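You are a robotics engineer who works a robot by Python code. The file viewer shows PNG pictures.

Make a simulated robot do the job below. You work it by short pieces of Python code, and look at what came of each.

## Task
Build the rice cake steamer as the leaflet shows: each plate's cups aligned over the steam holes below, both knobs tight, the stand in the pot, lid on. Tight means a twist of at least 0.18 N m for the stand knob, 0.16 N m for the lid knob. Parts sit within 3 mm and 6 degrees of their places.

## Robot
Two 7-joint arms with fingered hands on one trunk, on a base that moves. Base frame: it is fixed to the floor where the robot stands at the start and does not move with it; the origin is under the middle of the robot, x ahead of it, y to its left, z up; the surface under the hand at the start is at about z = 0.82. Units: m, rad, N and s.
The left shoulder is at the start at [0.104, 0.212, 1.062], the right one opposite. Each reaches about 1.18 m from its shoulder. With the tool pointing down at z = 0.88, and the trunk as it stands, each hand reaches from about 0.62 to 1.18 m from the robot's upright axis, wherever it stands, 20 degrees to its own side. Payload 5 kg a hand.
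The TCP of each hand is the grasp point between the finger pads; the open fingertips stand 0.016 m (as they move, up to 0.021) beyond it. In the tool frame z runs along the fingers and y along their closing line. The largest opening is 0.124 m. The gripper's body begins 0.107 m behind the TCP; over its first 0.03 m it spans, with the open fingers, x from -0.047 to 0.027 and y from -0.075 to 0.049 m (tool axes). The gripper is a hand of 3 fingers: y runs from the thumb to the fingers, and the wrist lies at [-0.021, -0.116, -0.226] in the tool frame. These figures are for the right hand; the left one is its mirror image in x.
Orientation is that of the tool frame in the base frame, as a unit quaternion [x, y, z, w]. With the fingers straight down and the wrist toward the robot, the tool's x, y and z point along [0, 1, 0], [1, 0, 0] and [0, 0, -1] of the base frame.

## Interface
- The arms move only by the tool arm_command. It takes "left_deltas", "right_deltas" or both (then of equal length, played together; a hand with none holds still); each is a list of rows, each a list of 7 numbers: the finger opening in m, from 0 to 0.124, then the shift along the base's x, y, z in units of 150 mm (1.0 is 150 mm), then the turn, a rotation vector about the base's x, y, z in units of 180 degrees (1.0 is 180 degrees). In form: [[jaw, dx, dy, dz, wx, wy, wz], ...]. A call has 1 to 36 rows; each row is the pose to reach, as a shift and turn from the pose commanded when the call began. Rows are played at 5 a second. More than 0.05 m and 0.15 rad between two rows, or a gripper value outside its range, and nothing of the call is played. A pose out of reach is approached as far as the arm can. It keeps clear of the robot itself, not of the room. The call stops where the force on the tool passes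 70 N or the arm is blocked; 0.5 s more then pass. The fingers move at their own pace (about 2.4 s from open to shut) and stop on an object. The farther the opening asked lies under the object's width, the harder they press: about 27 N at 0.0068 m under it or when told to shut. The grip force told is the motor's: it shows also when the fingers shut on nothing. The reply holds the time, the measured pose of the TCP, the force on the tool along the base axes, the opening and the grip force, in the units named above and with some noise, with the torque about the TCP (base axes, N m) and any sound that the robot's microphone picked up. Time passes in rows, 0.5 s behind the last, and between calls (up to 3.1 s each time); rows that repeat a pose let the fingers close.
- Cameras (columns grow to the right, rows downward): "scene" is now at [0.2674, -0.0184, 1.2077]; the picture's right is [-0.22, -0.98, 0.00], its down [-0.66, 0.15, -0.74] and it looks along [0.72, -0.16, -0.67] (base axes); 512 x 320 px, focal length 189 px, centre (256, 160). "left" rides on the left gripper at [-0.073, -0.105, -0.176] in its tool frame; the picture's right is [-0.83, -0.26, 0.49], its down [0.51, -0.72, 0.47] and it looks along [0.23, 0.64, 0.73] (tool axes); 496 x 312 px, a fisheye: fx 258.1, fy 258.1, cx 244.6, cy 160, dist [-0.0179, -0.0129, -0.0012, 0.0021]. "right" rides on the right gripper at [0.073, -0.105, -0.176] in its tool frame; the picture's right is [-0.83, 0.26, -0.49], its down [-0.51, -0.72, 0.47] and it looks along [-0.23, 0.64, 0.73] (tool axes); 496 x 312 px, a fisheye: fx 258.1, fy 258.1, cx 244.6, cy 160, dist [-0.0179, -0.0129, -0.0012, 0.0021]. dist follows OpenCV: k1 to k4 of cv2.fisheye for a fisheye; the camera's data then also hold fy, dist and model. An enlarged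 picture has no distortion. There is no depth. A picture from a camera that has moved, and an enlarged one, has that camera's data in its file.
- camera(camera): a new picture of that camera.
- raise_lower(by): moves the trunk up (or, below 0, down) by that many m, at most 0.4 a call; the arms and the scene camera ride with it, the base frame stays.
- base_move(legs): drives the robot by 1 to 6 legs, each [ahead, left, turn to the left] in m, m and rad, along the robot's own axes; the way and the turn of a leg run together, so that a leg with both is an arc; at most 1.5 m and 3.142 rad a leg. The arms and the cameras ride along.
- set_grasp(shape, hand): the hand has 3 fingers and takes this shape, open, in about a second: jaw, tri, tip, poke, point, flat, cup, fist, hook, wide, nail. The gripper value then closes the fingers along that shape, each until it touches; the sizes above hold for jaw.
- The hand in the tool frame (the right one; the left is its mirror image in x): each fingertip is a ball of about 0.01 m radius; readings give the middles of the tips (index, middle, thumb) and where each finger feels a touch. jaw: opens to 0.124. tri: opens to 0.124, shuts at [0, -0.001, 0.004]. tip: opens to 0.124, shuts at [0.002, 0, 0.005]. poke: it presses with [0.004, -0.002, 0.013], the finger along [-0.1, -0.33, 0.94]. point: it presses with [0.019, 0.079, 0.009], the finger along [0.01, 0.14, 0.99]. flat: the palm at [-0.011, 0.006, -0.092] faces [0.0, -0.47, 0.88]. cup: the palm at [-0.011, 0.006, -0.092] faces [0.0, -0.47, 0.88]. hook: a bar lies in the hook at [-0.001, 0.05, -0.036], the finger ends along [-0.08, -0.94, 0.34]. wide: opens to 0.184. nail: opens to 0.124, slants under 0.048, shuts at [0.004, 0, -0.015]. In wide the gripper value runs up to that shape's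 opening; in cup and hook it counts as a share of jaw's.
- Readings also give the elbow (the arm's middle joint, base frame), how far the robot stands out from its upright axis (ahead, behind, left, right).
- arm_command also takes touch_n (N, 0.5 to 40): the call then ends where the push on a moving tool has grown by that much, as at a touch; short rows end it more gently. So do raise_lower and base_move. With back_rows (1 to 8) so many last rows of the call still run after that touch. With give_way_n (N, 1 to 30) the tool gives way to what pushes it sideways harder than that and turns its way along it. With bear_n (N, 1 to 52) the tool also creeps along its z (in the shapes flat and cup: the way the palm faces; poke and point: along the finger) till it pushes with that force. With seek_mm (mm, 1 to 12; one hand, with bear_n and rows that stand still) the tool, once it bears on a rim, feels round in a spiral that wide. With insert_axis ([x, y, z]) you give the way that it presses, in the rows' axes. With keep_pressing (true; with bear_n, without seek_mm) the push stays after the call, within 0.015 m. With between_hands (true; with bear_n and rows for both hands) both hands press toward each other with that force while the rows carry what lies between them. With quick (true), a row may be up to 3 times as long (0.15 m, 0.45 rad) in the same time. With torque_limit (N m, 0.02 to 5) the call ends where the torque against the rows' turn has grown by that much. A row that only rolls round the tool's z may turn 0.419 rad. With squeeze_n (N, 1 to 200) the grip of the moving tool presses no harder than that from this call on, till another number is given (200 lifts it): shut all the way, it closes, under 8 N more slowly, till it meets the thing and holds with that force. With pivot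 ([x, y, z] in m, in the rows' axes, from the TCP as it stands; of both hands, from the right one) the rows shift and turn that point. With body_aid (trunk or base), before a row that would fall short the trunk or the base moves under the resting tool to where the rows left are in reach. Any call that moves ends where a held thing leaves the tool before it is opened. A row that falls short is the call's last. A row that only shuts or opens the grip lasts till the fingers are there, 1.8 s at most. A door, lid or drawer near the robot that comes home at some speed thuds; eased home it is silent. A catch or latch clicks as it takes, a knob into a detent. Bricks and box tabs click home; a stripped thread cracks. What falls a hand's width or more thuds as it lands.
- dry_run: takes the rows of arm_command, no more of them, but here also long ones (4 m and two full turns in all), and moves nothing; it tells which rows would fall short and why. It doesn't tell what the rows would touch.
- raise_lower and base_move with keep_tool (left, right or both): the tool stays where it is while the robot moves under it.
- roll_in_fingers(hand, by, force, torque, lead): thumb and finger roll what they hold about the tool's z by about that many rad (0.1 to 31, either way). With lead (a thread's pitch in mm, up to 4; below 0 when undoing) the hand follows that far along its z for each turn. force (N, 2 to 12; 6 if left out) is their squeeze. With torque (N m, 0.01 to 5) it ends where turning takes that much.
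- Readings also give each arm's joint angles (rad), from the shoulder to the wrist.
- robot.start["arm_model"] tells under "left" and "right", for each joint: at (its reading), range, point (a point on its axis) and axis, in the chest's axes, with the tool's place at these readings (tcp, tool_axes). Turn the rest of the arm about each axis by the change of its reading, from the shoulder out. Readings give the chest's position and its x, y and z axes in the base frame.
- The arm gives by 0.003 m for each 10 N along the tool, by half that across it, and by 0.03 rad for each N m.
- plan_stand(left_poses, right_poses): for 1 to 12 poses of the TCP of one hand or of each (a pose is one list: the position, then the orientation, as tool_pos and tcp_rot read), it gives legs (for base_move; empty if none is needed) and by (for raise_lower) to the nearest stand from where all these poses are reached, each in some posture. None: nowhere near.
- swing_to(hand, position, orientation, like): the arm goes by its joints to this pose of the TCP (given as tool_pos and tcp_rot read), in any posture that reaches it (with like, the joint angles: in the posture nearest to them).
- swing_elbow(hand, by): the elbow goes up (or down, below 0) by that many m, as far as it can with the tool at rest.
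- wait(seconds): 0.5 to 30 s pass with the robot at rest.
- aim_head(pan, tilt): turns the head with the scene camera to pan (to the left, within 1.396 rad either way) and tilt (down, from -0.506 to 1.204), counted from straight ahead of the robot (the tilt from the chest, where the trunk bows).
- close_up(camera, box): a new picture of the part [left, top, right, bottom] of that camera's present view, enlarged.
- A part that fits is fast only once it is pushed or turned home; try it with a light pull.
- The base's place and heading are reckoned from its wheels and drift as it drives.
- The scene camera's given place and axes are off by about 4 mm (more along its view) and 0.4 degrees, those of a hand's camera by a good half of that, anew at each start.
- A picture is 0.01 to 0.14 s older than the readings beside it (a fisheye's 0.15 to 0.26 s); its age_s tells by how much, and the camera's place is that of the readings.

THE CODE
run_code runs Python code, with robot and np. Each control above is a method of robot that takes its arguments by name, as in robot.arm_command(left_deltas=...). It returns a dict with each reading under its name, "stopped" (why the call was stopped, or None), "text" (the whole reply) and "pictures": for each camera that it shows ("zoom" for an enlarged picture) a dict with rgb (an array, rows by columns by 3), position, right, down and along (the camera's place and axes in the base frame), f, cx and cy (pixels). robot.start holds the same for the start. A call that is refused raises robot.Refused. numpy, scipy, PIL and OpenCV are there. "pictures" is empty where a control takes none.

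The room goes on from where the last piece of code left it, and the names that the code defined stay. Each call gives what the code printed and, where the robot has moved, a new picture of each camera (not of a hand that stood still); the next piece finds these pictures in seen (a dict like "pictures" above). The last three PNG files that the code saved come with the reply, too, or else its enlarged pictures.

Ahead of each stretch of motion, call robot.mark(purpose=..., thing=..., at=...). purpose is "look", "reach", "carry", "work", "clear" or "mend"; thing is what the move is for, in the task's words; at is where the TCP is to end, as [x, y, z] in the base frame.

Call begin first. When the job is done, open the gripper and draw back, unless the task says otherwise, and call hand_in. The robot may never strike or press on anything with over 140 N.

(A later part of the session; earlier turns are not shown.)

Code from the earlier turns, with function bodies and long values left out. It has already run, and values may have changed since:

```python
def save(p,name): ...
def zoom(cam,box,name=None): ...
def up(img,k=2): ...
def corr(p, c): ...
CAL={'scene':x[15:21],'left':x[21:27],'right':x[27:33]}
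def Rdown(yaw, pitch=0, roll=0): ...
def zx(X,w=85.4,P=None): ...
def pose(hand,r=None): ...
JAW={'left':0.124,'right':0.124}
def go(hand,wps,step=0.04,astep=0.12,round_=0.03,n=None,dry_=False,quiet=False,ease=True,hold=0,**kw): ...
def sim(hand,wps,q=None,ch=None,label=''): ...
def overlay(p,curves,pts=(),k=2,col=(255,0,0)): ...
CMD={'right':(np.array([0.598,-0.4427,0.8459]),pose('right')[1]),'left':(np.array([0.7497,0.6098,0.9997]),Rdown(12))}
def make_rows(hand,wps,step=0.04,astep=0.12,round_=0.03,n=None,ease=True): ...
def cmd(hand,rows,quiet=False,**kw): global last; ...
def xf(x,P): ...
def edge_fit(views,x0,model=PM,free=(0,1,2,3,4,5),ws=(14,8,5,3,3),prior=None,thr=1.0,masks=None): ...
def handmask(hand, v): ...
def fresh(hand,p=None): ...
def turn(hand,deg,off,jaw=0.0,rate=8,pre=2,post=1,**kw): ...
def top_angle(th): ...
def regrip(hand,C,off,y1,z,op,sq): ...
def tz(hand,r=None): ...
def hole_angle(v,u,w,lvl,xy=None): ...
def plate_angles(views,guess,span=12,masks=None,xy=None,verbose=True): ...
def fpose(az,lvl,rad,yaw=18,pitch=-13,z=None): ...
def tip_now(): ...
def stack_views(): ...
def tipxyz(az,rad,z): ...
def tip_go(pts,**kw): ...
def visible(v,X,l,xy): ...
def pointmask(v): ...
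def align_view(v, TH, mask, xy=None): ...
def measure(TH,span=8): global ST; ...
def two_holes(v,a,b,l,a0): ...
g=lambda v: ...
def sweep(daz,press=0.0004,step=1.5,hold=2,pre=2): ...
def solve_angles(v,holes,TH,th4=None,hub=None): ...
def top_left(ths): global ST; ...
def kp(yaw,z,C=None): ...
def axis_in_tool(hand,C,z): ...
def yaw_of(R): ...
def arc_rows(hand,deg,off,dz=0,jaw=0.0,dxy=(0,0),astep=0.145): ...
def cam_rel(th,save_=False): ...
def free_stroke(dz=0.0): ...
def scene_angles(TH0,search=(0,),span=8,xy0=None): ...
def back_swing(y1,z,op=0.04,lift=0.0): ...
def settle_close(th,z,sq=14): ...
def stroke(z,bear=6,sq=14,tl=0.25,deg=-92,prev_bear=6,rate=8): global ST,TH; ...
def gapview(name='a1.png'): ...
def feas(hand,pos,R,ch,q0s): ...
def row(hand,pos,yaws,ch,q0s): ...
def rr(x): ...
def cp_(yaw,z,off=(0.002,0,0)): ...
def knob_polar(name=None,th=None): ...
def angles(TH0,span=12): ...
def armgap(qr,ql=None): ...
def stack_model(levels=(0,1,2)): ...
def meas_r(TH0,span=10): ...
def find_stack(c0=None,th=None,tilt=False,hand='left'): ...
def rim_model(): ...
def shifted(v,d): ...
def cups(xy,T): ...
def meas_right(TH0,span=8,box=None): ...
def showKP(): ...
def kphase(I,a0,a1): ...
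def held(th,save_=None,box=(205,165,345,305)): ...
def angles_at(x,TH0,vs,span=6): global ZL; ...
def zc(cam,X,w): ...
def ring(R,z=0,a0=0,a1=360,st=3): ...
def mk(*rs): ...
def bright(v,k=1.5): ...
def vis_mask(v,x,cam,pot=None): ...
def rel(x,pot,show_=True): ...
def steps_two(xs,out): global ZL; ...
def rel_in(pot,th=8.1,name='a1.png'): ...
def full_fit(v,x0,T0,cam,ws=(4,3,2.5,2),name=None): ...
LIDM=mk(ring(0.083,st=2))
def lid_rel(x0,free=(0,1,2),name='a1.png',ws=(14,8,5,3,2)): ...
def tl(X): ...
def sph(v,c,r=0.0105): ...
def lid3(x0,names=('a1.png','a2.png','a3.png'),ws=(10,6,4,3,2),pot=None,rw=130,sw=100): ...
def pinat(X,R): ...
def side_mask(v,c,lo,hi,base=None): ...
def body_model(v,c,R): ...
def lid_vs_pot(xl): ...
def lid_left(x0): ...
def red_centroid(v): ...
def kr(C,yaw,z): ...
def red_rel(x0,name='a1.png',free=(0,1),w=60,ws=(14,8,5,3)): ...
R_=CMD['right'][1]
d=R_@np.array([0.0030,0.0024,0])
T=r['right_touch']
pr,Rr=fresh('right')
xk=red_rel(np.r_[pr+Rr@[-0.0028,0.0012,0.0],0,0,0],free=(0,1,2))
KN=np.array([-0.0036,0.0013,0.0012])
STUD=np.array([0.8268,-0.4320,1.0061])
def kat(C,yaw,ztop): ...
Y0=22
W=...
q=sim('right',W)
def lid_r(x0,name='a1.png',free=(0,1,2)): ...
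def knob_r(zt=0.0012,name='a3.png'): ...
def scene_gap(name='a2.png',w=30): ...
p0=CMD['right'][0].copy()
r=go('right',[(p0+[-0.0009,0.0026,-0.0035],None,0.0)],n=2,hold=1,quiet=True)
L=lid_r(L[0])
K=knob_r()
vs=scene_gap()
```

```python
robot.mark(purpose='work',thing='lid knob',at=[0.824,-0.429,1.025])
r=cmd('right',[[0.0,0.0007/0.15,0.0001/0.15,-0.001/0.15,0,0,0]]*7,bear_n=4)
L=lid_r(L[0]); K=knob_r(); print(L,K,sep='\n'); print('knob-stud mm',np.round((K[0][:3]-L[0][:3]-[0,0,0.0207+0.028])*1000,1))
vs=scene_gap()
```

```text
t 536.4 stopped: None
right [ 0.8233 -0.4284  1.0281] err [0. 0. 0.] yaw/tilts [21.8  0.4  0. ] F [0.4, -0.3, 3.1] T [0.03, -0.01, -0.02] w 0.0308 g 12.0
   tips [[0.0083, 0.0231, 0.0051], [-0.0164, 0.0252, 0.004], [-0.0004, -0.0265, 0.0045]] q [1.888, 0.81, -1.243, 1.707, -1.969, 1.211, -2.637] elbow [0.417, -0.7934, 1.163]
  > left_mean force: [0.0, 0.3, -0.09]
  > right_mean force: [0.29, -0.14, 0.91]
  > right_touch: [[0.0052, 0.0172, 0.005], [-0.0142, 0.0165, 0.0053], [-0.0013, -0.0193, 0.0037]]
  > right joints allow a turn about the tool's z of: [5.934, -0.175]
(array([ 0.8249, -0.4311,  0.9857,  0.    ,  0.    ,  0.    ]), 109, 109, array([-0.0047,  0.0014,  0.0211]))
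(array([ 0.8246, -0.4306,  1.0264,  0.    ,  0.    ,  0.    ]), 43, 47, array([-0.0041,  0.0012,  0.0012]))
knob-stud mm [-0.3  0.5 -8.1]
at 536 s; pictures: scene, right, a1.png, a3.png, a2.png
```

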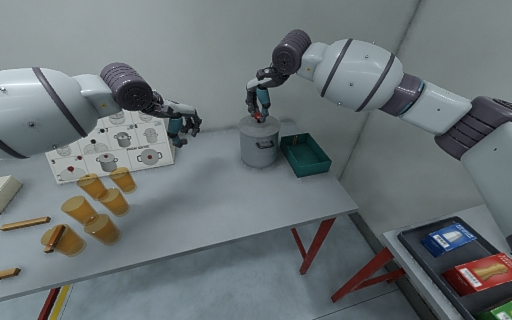

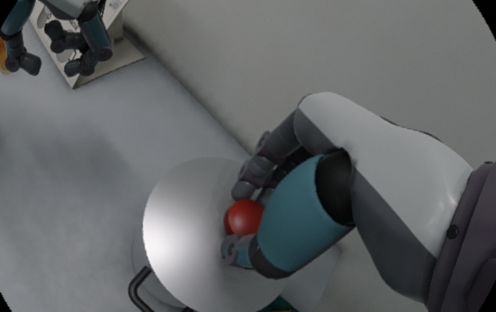

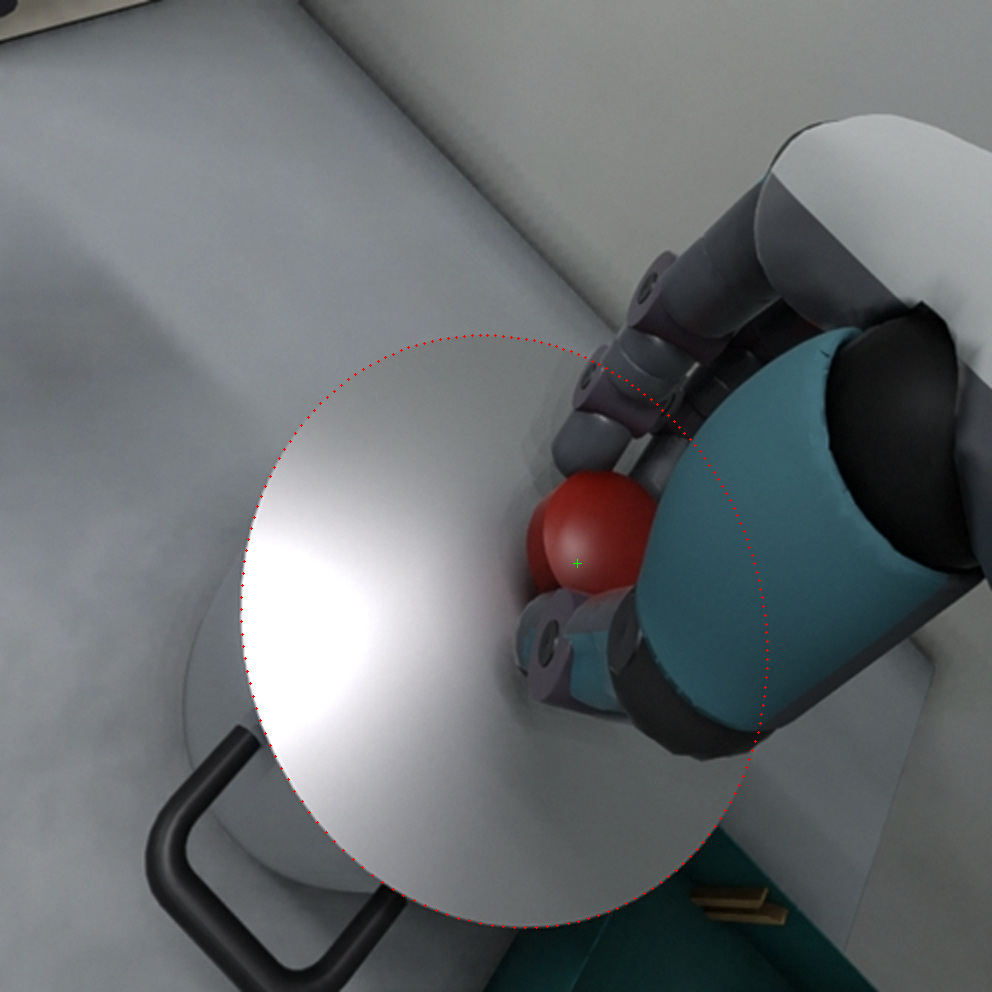

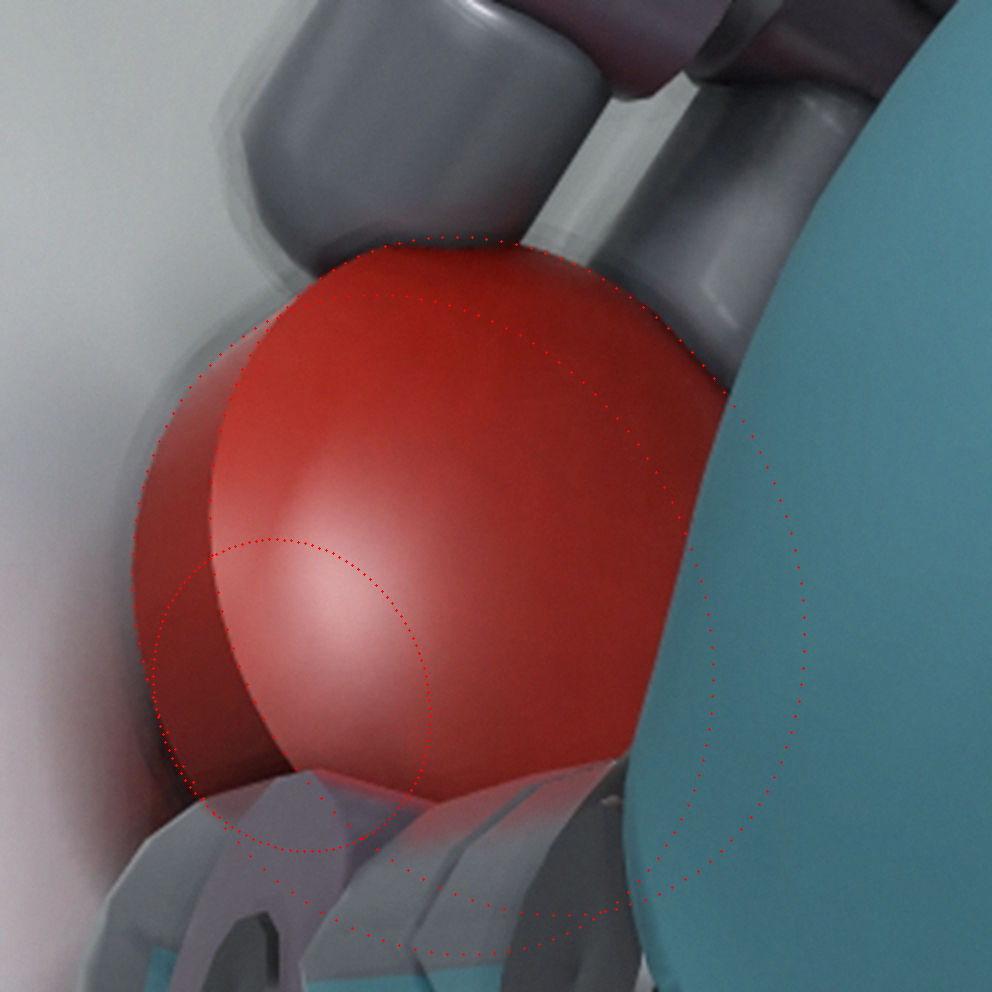

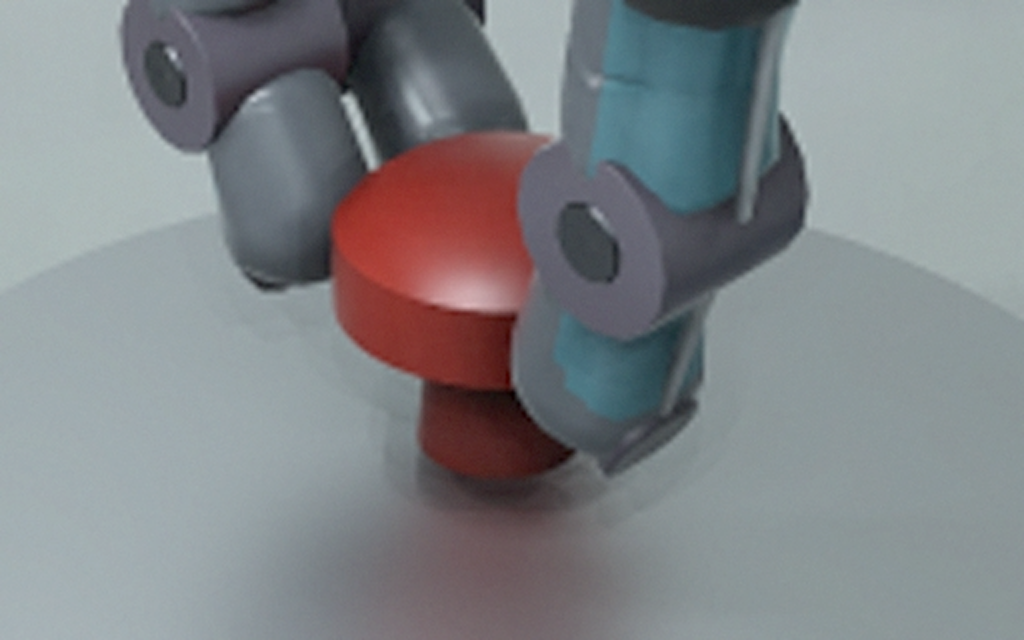

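```python
C=np.array([0.8255,-0.4312]); KN=np.array([-0.0041,0.0012,0.0012])
q=None
for y in (32,0,-30,-60,-75,-90,-105):
    q=sim('right',[(kat(C,y,1.026),Rdown(y))],q); print('   gap',armgap(q)[0])
pp,RR=fresh('right'); piv=RR@np.r_[KN[:2],0]
for deg in (-100,-112,-125):
    n=int(abs(deg)/8); rows=[[0,0,0,0,0,0,float(deg*t/180)] for t in np.linspace(0,1,n+1)[1:]]
    print(deg,robot.dry_run(right_deltas=rows)['text'][:200])
```

```text
[ 0.822 -0.428  1.027] err 0.0000 dq 0.12 margin 0.14 j6 elbow [ 0.41 -0.8   1.16] q [ 1.88  0.82 -1.23  1.67 -1.85  1.16 -2.87] {}
   gap 0.169
 [ 0.824 -0.427  1.027] err 0.0001 dq 0.12 margin 0.26 j6 elbow [ 0.43 -0.78  1.17] q [ 1.91  0.78 -1.28  1.76 -2.18  1.38 -2.19] {}
   gap 0.151
 [ 0.827 -0.427  1.027] err 0.0000 dq 0.09 margin 0.30 j5 elbow [ 0.46 -0.74  1.17] q [ 1.93  0.67 -1.3   1.72 -2.31  1.71 -1.7 ] {}
   gap 0.118
 [ 0.828 -0.428  1.027] err 0.0000 dq 0.11 margin 0.03 j5 elbow [ 0.49 -0.69  1.19] q [ 1.99  0.55 -1.39  1.58 -2.25  1.97 -1.25] {}
   gap 0.113
 [ 0.829 -0.429  1.027] err 0.0000 dq 0.10 margin 0.03 j5 elbow [ 0.5  -0.67  1.25] q [ 2.15  0.5  -1.62  1.48 -2.02  1.97 -0.96] {}
   gap 0.129
 [ 0.83  -0.43   1.027] err 0.0000 dq 0.08 margin 0.03 j5 elbow [ 0.51 -0.64  1.29] q [ 2.25  0.43 -1.79  1.37 -1.8   1.97 -0.72] {}
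   gap 0.128
 [ 0.83  -0.431  1.027] err 0.0000 dq 0.07 margin 0.04 j5 elbow [ 0.52 -0.61  1.32] q [ 2.31  0.36 -1.92  1.25 -1.58  1.97 -0.53] {}
   gap 0.131
-100 every row is in reach
right fingertips at the last pose, as now bent (base frame): [[0.836, -0.449, 1.021], [0.813, -0.456, 1.022], [0.817, -0.401, 1.022]]
-112 every row is in reach
right fingertips at the last pose, as now bent (base frame): [[0.831, -0.451, 1.021], [0.807, -0.453, 1.022], [0.823, -0.401, 1.022]]
-125 every row is in reach
right fingertips at the last pose, as now bent (base frame): [[0.826, -0.452, 1.021], [0.802, -0.449, 1.022], [0.829, -0.402, 1.022]]
at 536 s; pictures: scene
```

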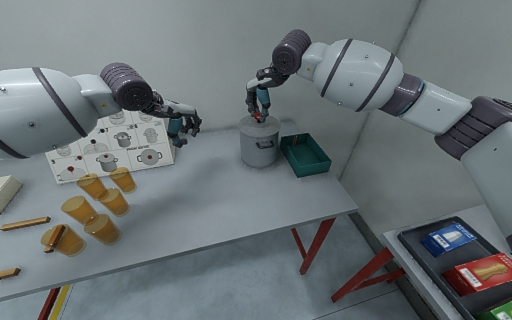

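```python
def state_r(names=(None,None)):
    global L
    L=lid_r(L[0],name=names[0]); K=knob_r(zt=L[3][2]-0.0199+0.0*0,name=names[1]) if False else None
    print('  lid',np.round(L[0][:3],4),L[1],L[2],'stud top in tool mm',np.round(L[3]*1000,1)); return L
r=turn('right',-102,np.r_[KN[:2],0],rate=8,pre=1,post=1,bear_n=4,torque_limit=0.15)
state_r(('a1.png',None)); K=knob_r(); print(K[3],K[1],K[2])
vs=scene_gap()
```

```text
t 539.9 stopped: None
right [ 0.8304 -0.4293  1.0282] err [0. 0. 0.] yaw/tilts [-79.9  -0.3   0.4] F [0.6, -0.6, 4.4] T [-0.05, 0.02, 0.04] w 0.0304 g 11.6
   tips [[0.0099, 0.0229, 0.0047], [-0.0155, 0.025, 0.0047], [0.0008, -0.0266, 0.0042]] q [2.117, 0.485, -1.567, 1.454, -2.028, 2.03, -0.906] elbow [0.5091, -0.6644, 1.2409]
  > right_touch: [[0.0037, 0.0165, 0.0049], [-0.0143, 0.018, 0.0042], [-0.0009, -0.0189, 0.0041]]
  > right joints allow a turn about the tool's z of: [4.014, -1.92]
  lid [ 0.8257 -0.4306  0.9873] 92 109 stud top in tool mm [-4.7  1.4 19.3]
[-0.0044  0.0014  0.0012] 30 34
at 540 s; pictures: scene, right, a1.png, a3.png, a2.png
```

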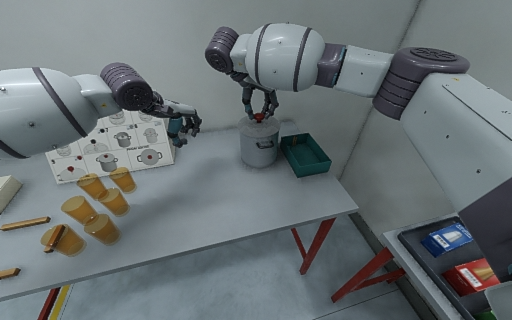

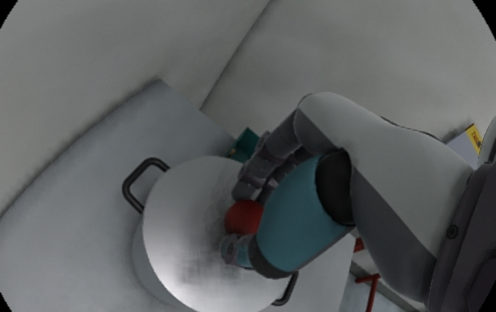

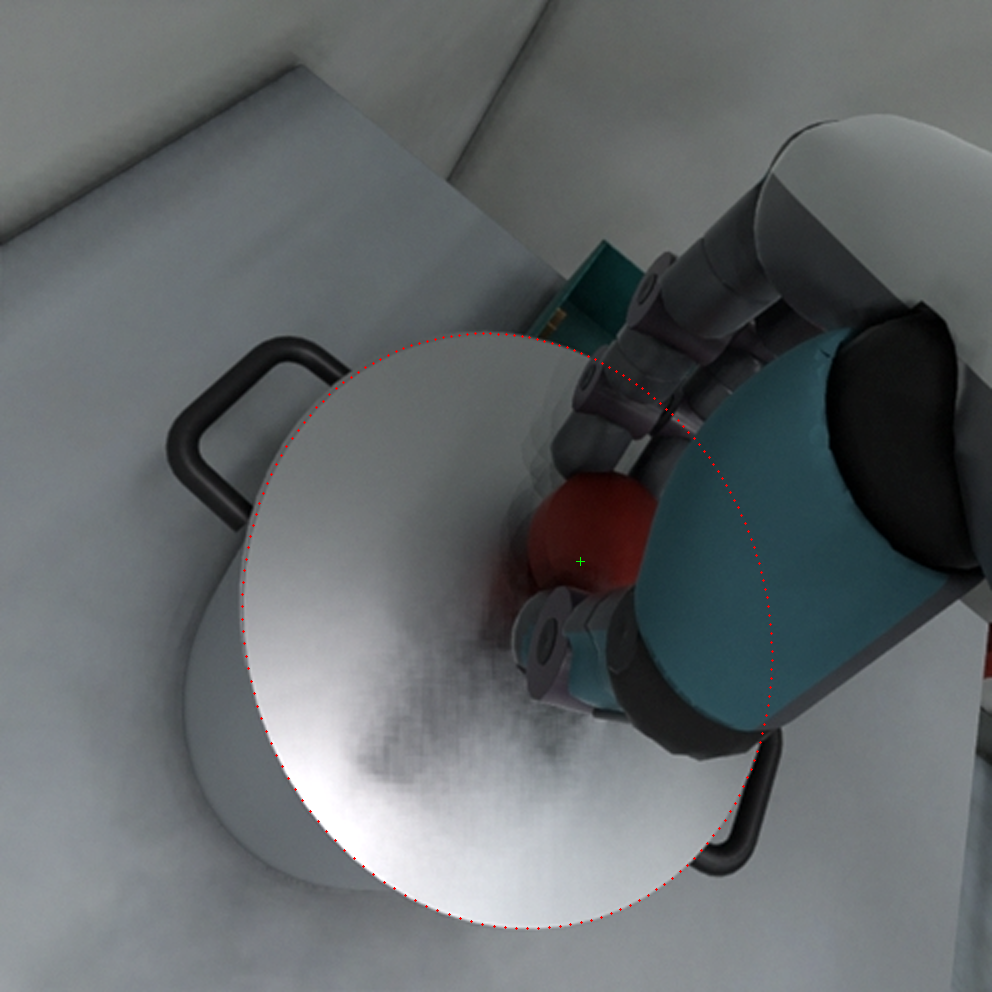

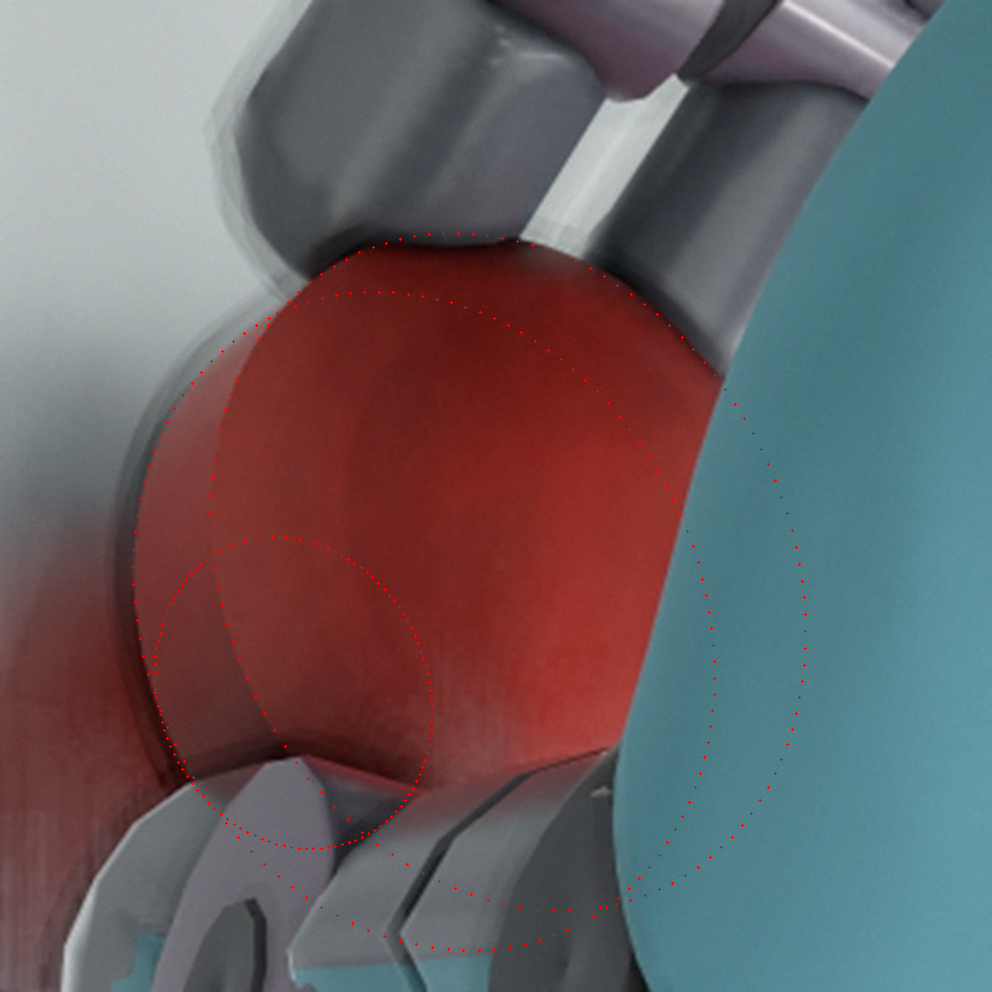

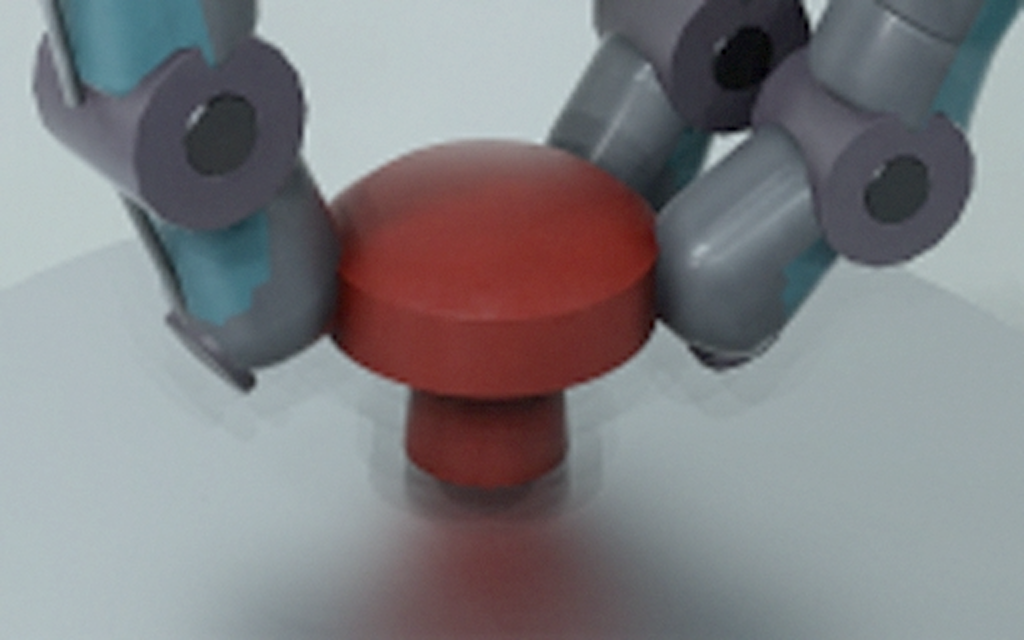

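```python
KM=mk(ring(0.0197,0.0,st=5),ring(0.0197,-0.010,st=5),ring(0.0098,-0.028,st=10))
def knob_height(h0,name='a2.png'):
    vs=corr(zx(np.r_[C,0.995],70),CAL['scene']); o=np.array(vs['position'])
    xl,n,N=edge_fit([vs],np.r_[C,0.9854,0,0,0],model=LIDM,free=(0,1),ws=(8,5,3,2),masks=[side_mask(vs,np.r_[C,0.9854],-1,0.3,handmask('right',vs))])
    dv=(o[:2]-xl[:2])/np.linalg.norm(o[:2]-xl[:2])
    def m(uv,X):
        d=X[:,:2]-xl[:2]; return (d@dv)/np.linalg.norm(d,axis=1)>0.35
    v2=dict(vs); im=vs['rgb'].astype(float); v2['rgb']=np.repeat((im[...,0]*1.2+ (im[...,0]-im[...,1])*0.0)[...,None],3,2)*0+np.repeat((np.log(im[...,1]+6)*40)[...,None],3,2)
    xk,n2,N2=edge_fit([v2],np.r_[xl[:2],0.9854+h0,0,0,0],model=KM,free=(2,),ws=(5,3,2,2),masks=[m],thr=0.4)
    h=xk[2]-0.9854; print('  scene: lid',np.round(xl[:2],4),n,N,'knob top edge over rim mm',round(h*1000,2),n2,N2,'gap',round((h-0.028-0.0084)*1000,2))
    if name: save(overlay(bright(vs,1.3),[xf(xl,LIDM[0]),xf(xk,KM[0])]),name)
    return h,xl[:2]
H,cxy=knob_height(0.0400)
def rstroke(H,bear=4,sq=12,tl=0.15,y1=32,deg=-112,rate=8,zt=0.002,prev=4,pre=1,post=1):
    global L,C
    p,R=fresh('right'); y0=yaw_of(CMD['right'][1]); CMD['right']=(np.r_[CMD['right'][0][:2],p[2]-0.0003*prev-0.0005],CMD['right'][1])
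    ztcp=0.9857+H+zt
    W=[(np.r_[C,ztcp]-Rdown(y)@np.r_[KN[:2],0],Rdown(y),0.054) for y in np.linspace(y0,y1,7)[1:]]
    JAW['right']=0.054; rows=make_rows('right',W,astep=0.145,round_=0)
    cmd('right',[[0.054,0,0,0,0,0,0]]+rows,quiet=True); CMD['right']=(W[-1][0],W[-1][1])
    L=lid_r(np.r_[C,0.9856,0,0,0],name=None); a=L[3]; zk=a[2]+0.0207-H
    d=CMD['right'][1]@np.r_[a[:2]-KN[:2],0]; d[2]=zt-zk
    print('open: axis',np.round(a[:2]*1000,1),'edge z',round(zk*1000,1),'fit',L[1],L[2],'corr',np.round(d*1000,1))
    if L[1]<0.7*L[2] or np.abs(d).max()>0.006: print('doubtful'); return None
    if np.abs(d).max()<0.001: d[:]=0
    rows=[[0.054,*(d/0.15),0,0,0]]*(1 if np.abs(d).max()>0.002 else 0)+[[0.0,*(d/0.15),0,0,0]]*2
    r=cmd('right',[[float(x) for x in w] for w in rows],squeeze_n=sq,quiet=True); T=r.get('right_touch')
    if T is None or any(t is None for t in T) or r['right_gripper_width']<0.026: print('grip doubtful',T,r['right_gripper_width']); return None
    L=lid_r(L[0],name=None)
    r=turn('right',deg,np.r_[L[3][:2],0],rate=rate,pre=pre,post=post,bear_n=bear,torque_limit=tl,quiet=True)
    print('  F',r['right_force'],'T',r['right_ft_torque'],'yaw',round(yaw_of(pose('right',r)[1]),1),'touch z',[t and t[2] for t in r.get('right_touch',[])])
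    return r
C=np.array([0.8255,-0.4308])
for i in range(2):
    r=rstroke(H)
    if r is None: break
    H,cxy=knob_height(H-0.0003)
    if r['stopped']: break
```

```text
scene: lid [ 0.8252 -0.4303] 60 70 knob top edge over rim mm 39.68 69 70 gap 3.28
open: axis [-3.4  2.4] edge z 2.2 fit 108 108 corr [ 0.6  1.3 -0.2]
  F [0.5, -1.3, 4.9] T [-0.03, 0.03, 0.05] yaw -80.2 touch z [0.0051, 0.0056, 0.0032]
  scene: lid [ 0.8257 -0.43  ] 62 67 knob top edge over rim mm 39.17 67 70 gap 2.77
open: axis [-4.2  0.3] edge z 1.5 fit 108 108 corr [-0.7 -0.5  0.5]
  F [1.7, -1.3, 3.5] T [-0.02, 0.02, 0.07] yaw -79.9 touch z [0.0039, 0.0037, 0.003]
  scene: lid [ 0.8261 -0.4299] 64 70 knob top edge over rim mm 39.08 66 68 gap 2.68
at 563 s; pictures: scene, a2.png
```

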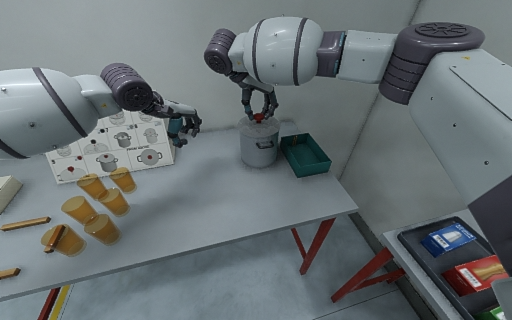

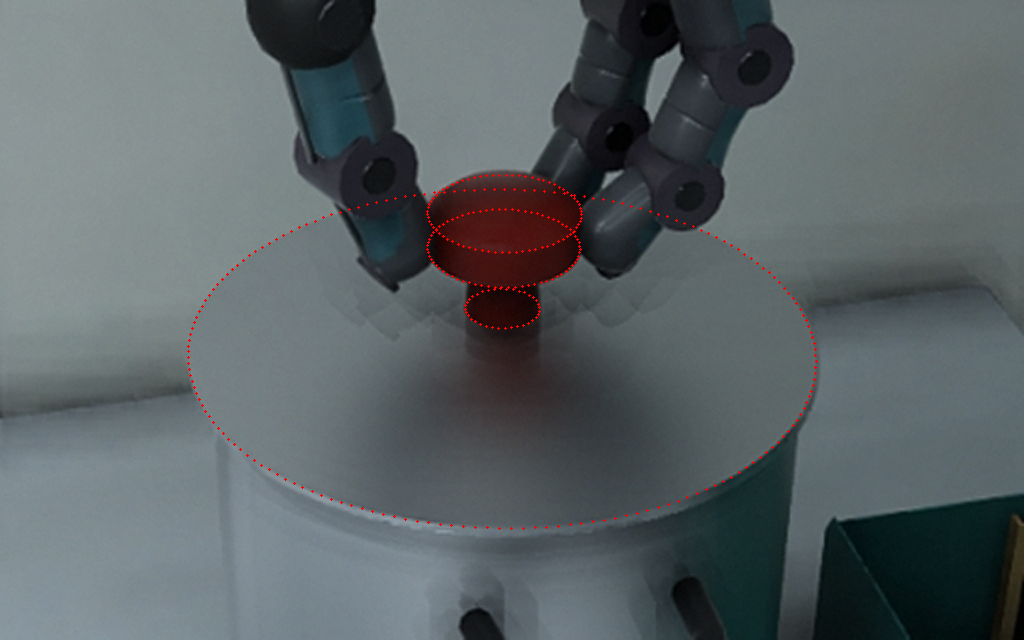

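```python
for i in range(4):
    C=cxy+[-0.0002,-0.0006]
    r=rstroke(H)
    if r is None: break
    H,cxy=knob_height(H-0.0003)
    if r['stopped'] or r['right_ft_torque'][2]>0.11: break
print(r and r['stopped'])
vs=scene_gap('a1.png')
```

```text
open: axis [-4.4  2.8] edge z 1.2 fit 108 108 corr [1.5 0.6 0.8]
  F [-0.2, -1.3, 4.9] T [0.01, 0.02, 0.02] yaw -79.8 touch z [0.0052, 0.004, 0.0037]
  scene: lid [ 0.8253 -0.4301] 62 74 knob top edge over rim mm 38.91 67 70 gap 2.51
open: axis [-4.5  1.5] edge z 0.7 fit 108 108 corr [ 0.5 -0.1  1.3]
grip doubtful [None, [-0.012, 0.0183, 0.0053], None] 0.0365
None
at 580 s; pictures: scene, right, a2.png, a1.png
```

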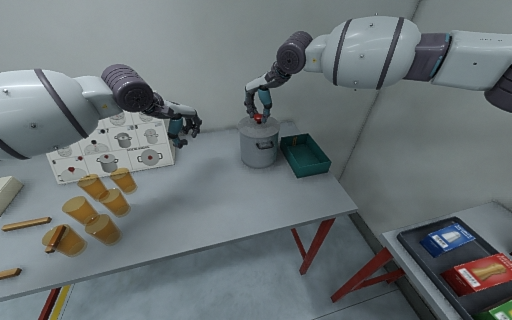

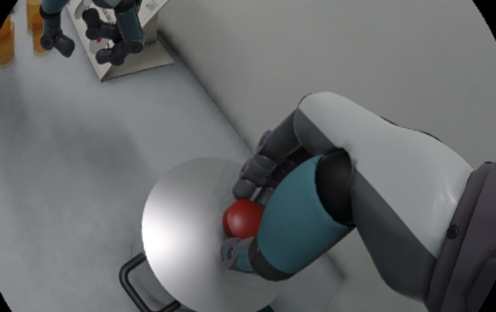

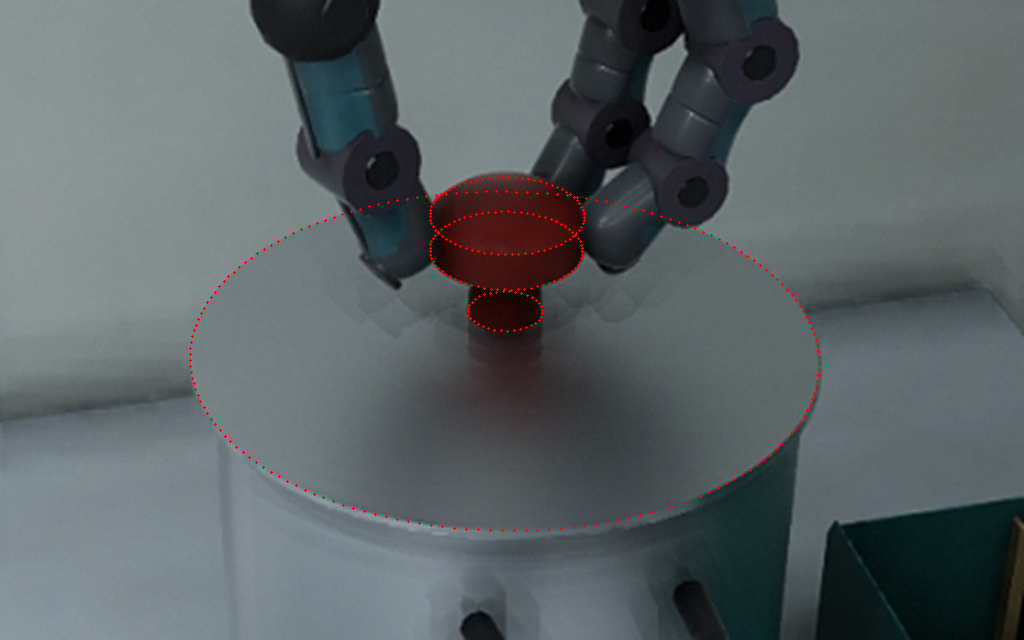

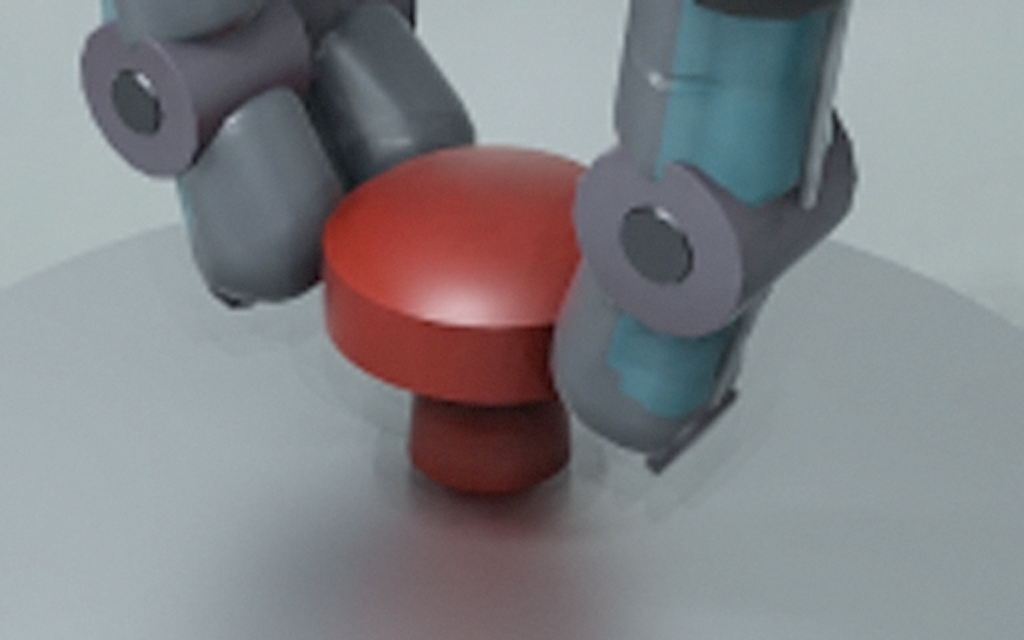

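```python
import inspect
robot.mark(purpose='work', thing='red lid knob', at=[0.8225,-0.428,1.027])
r=cmd('right',[[0.0,0,0,0,0,0,0]],squeeze_n=12,quiet=True)
T=r.get('right_touch'); print(T, r['right_gripper_width'], r['right_force'])
if T is not None and all(t is not None for t in T) and r['right_gripper_width']>0.026:
    L=lid_r(L[0],name=None); print(L)
    r=turn('right',-112,np.r_[L[3][:2],0],rate=8,pre=1,post=1,bear_n=4,torque_limit=0.15,quiet=True)
    print('  F',r['right_force'],'T',r['right_ft_torque'],'yaw',round(yaw_of(pose('right',r)[1]),1),r['stopped'],r.get('right_touch'))
    H,cxy=knob_height(H-0.0003)
```

```text
[[0.0037, 0.0174, 0.0055], [-0.0123, 0.0184, 0.0056], [-0.0014, -0.0202, 0.0026]] 0.032 [0.5, -0.1, -0.5]
(array([ 0.8251, -0.4302,  0.9859,  0.    ,  0.    ,  0.    ]), 109, 109, array([-0.0042,  0.0006,  0.0207]))
  F [1.9, -1.7, 3.2] T [-0.04, -0.05, 0.04] yaw -80.4 None [[0.0043, 0.0172, 0.0058], [-0.0121, 0.018, 0.0045], [-0.001, -0.0183, 0.0032]]
  scene: lid [ 0.8256 -0.4303] 61 71 knob top edge over rim mm 38.44 68 70 gap 2.04
at 584 s; pictures: scene, right, a2.png
```

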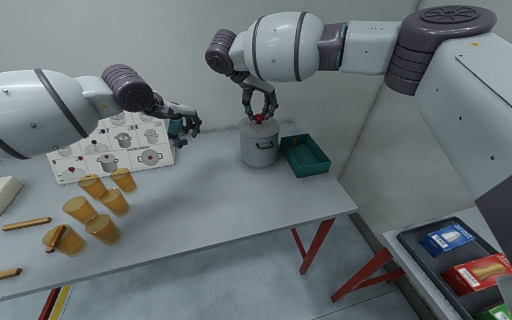

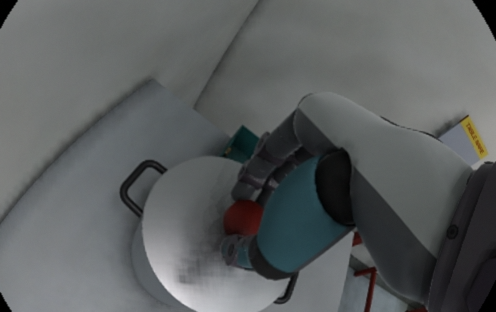

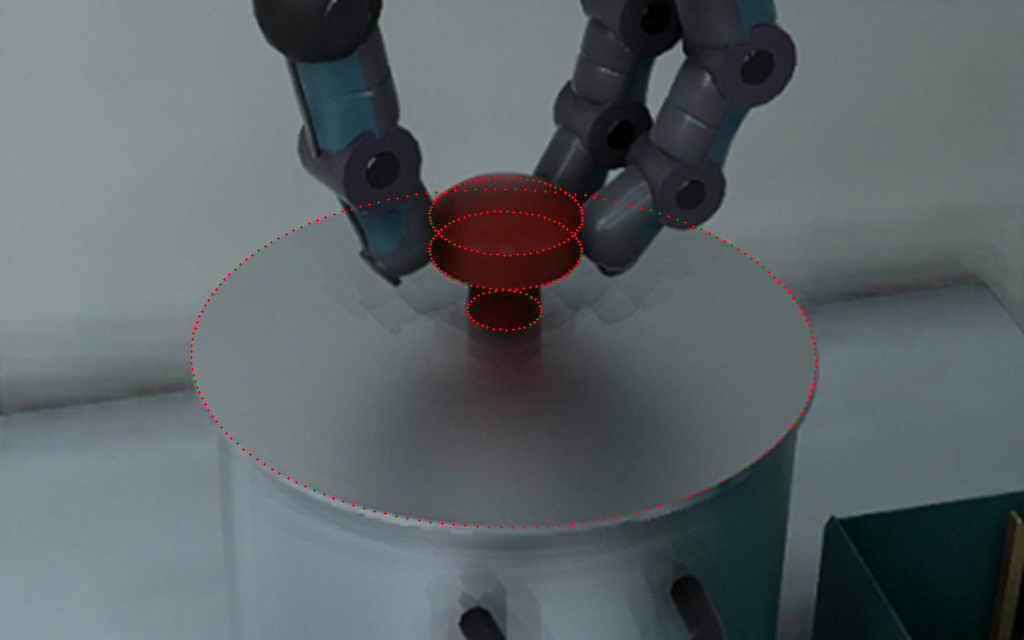

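```python
src=inspect.getsource(rstroke)
src=src.replace("    if T is None or any(t is None for t in T) or r['right_gripper_width']<0.026: print('grip doubtful'",
"    if (T is None or any(t is None for t in T)) and r['right_gripper_width']>0.031:\n        r=cmd('right',[[0.0,0,0,0,0,0,0]],squeeze_n=sq,quiet=True); T=r.get('right_touch')\n    if T is None or any(t is None for t in T) or r['right_gripper_width']<0.026: print('grip doubtful'")
rstroke_src=src
exec(src)
for i in range(3):
    C=cxy+[-0.0002,-0.0006]
    r=rstroke(H)
    if r is None: break
    print('stopped',r['stopped'])
    H,cxy=knob_height(H-0.0003)
    if r['stopped']: break
```

```text
open: axis [-5.   0.5] edge z 1.1 fit 108 109 corr [-0.1 -1.1  0.9]
  F [0.2, -1.7, 3.6] T [0.0, 0.03, 0.02] yaw -79.7 touch z [0.005, 0.0055, 0.004]
stopped None
  scene: lid [ 0.826  -0.4299] 61 67 knob top edge over rim mm 38.14 68 70 gap 1.74
open: axis [-4.7  0.7] edge z 2.3 fit 107 107 corr [-0.1 -0.7 -0.3]
  F [0.5, -2.6, 4.3] T [-0.01, 0.01, 0.02] yaw -80.2 touch z [0.0053, 0.0056, 0.0033]
stopped None
  scene: lid [ 0.826  -0.4301] 64 71 knob top edge over rim mm 37.84 67 69 gap 1.44
open: axis [-4.4  0.8] edge z 0.9 fit 107 107 corr [-0.2 -0.5  1.1]
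  F [-0.1, -0.2, 3.4] T [0.0, 0.04, 0.0] yaw -80.0 touch z [0.0034, 0.0057, 0.0028]
stopped None
  scene: lid [ 0.8257 -0.4299] 65 71 knob top edge over rim mm 37.61 66 68 gap 1.21
at 618 s; pictures: scene, a2.png
```

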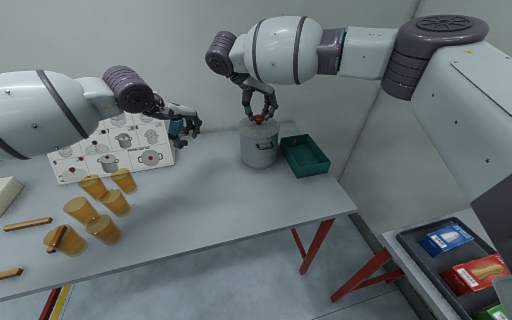

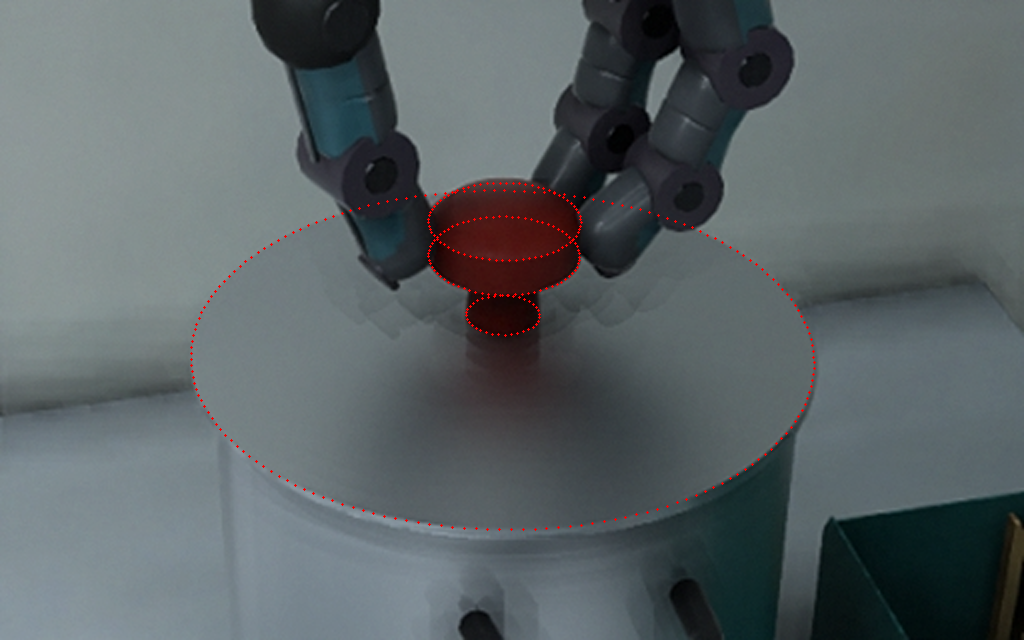

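```python
for i in range(3):
    C=cxy+[-0.0003,-0.0008]
    r=rstroke(H)
    if r is None: break
    print('stopped',r['stopped'])
    H0=H; H,cxy=knob_height(H-0.0003)
    if r['stopped'] or H0-H<0.0001 or abs(r['right_ft_torque'][2])>0.09: break
```

```text
open: axis [-3.6  0.7] edge z -0.7 fit 109 109 corr [-0.7  0.2  2.7]
  F [-0.2, -3.3, 2.5] T [-0.04, 0.03, 0.04] yaw -80.1 touch z [0.0054, 0.005, 0.002]
stopped None
  scene: lid [ 0.8263 -0.4299] 66 70 knob top edge over rim mm 37.21 67 69 gap 0.81
open: axis [-4.   0.8] edge z 1.4 fit 107 108 corr [-0.4 -0.1  0.6]
t 639.2 stopped: stopped in row 15 (right hand): the torque grew by the amount asked; the commanded pose is now the measured one
right [ 0.8285 -0.4281  1.0246] err [0. 0. 0.] yaw/tilts [-58.4  -0.3   0.1] F [-0.1, -1.2, 1.8] T [0.0, 0.04, 0.06] w 0.0329 g 12.4
   tips [[0.0076, 0.0221, 0.005], [-0.0161, 0.0247, 0.0045], [0.0013, -0.0283, 0.0026]] q [2.285, 0.548, -1.819, 1.595, -1.972, 1.721, -1.119] elbow [0.4828, -0.6934, 1.3028]
  > right_touch: [[0.0044, 0.0183, 0.0042], [-0.0126, 0.018, 0.0048], [-0.0013, -0.0186, 0.0037]]
  > right joints allow a turn about the tool's z of: [4.538, -1.571]
  > stopped in row 15 (right hand): the torque grew by the amount asked; the commanded pose is now the measured one
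  F [-0.1, -1.2, 1.8] T [0.0, 0.04, 0.06] yaw -58.4 touch z [0.0042, 0.0048, 0.0037]
stopped stopped in row 15 (right hand): the torque grew by the amount asked; the commanded pose is now the measured one
  scene: lid [ 0.8255 -0.4298] 61 67 knob top edge over rim mm 37.05 64 68 gap 0.65
at 639 s; pictures: scene, right, a2.png
```

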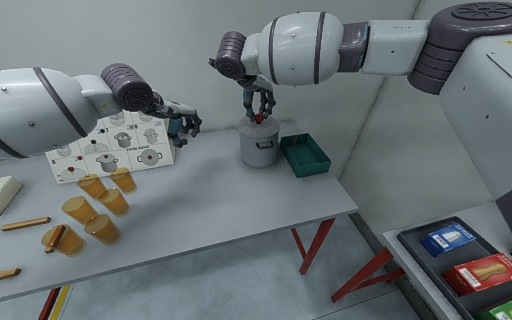

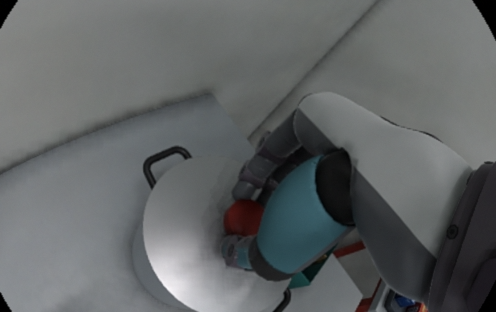

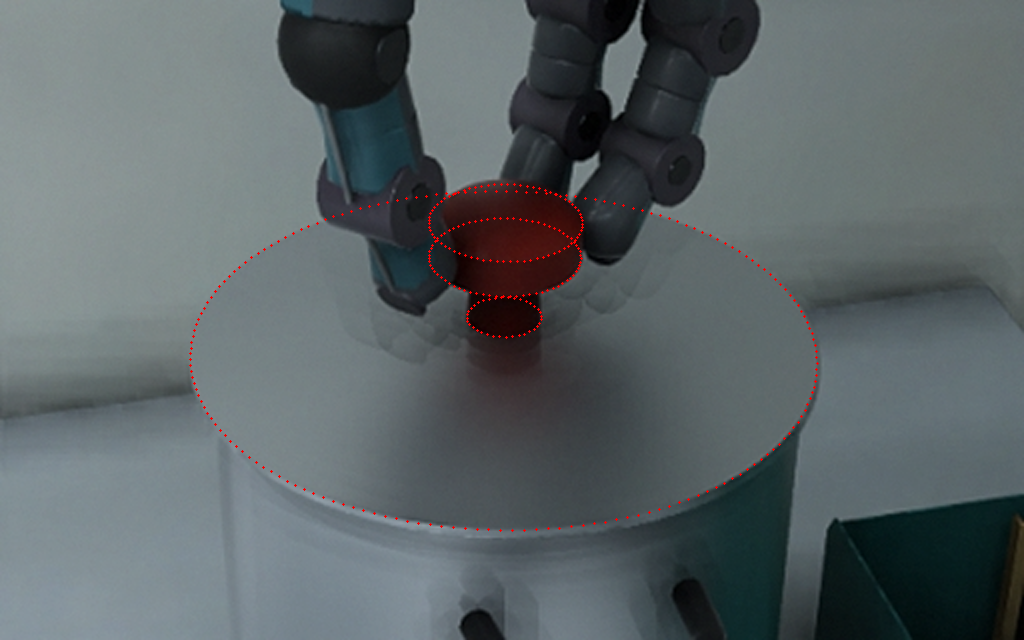

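```python
v=zx(np.r_[cxy,1.003],30) 
save(bright(v,2.0),'b1.png')
v=zc('left',np.r_[cxy,1.003],60)
save(bright(v,1.8),'b2.png')
```

```text
at 639 s; pictures: b1.png, b2.png
```

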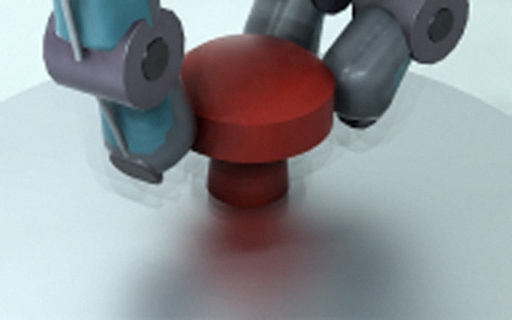

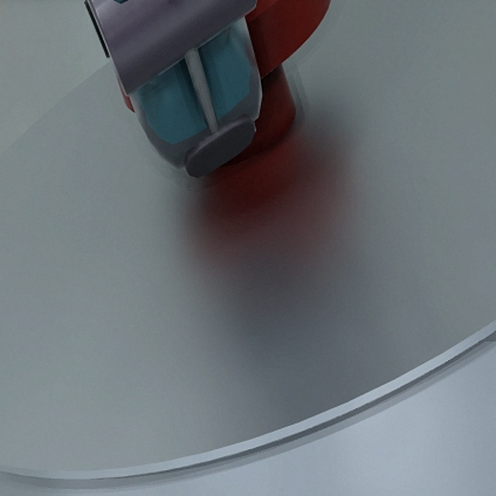

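```python
L=lid_r(np.r_[cxy,0.9856,0,0,0],name=None); print(L)
r=turn('right',-22,np.r_[L[3][:2],0],rate=4,pre=2,post=3,bear_n=7,torque_limit=0.22,squeeze_n=18)
print(r['text'][-900:])
H,cxy=knob_height(H)
```

```text
(array([ 0.8251, -0.4306,  0.9853,  0.    ,  0.    ,  0.    ]), 108, 111, array([-0.0042,  0.001 ,  0.0175]))
t 644.0 stopped: None
right [ 0.8288 -0.4281  1.0241] err [0. 0. 0.] yaw/tilts [-80.2  -0.5  -0.1] F [-0.4, -0.5, 7.4] T [0.03, -0.04, 0.11] w 0.0306 g 18.3
   tips [[0.0076, 0.0221, 0.005], [-0.0161, 0.0247, 0.0045], [0.0004, -0.0274, 0.0024]] q [2.251, 0.464, -1.792, 1.447, -1.868, 1.902, -0.841] elbow [0.5048, -0.6545, 1.2943]
  > left_mean force: [0.27, 0.04, 0.27]
  > right_mean force: [0.06, -0.07, 7.17]
  > right_touch: [[0.004, 0.0179, 0.0054], [-0.0119, 0.0179, 0.0049], [-0.0006, -0.0185, 0.002]]
  > right joints allow a turn about the tool's z of: [4.189, -1.92]
 -0.4281, 1.0241]
right_tcp_rot: [0.996, 0.085, 0.004, 0.001]
right_force: [-0.4, -0.5, 7.4]
right_mean force: [0.06, -0.07, 7.17]
right_ft_torque: [0.03, -0.04, 0.11]
right_gripper_width: 0.0306
right_grasp_force: 18.3
right_shape: jaw
right_fingertips: [[0.0076, 0.0221, 0.005], [-0.0161, 0.0247, 0.0045], [0.0004, -0.0274, 0.0024]]
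right_touch: [[0.004, 0.0179, 0.0054], [-0.0119, 0.0179, 0.0049], [-0.0006, -0.0185, 0.002]]
right_joint angles: [2.251, 0.464, -1.792, 1.447, -1.868, 1.902, -0.841]
right_elbow: [0.5048, -0.6545, 1.2943]
right joints allow a turn about the tool's z of: [4.189, -1.92]
trunk travel left (down, up): [-0.416, 0.148]
robot x, y, heading: [-0.0086, -0.2541, -0.004]
stands out: [0.905, 0.266, 0.608, 0.483]
chest position: [0.0507, -0.2585, 1.23]
chest axes: [[0.8785, -0.0035, -0.4778], [0.004, 1.0, -0.0001], [0.4778, -0.0018, 0.8785]]
head pan, tilt: [-0.222, 0.74]
  scene: lid [ 0.8254 -0.4297] 59 66 knob top edge over rim mm 36.96 68 70 gap 0.56
at 644 s; pictures: scene, right, a2.png
```

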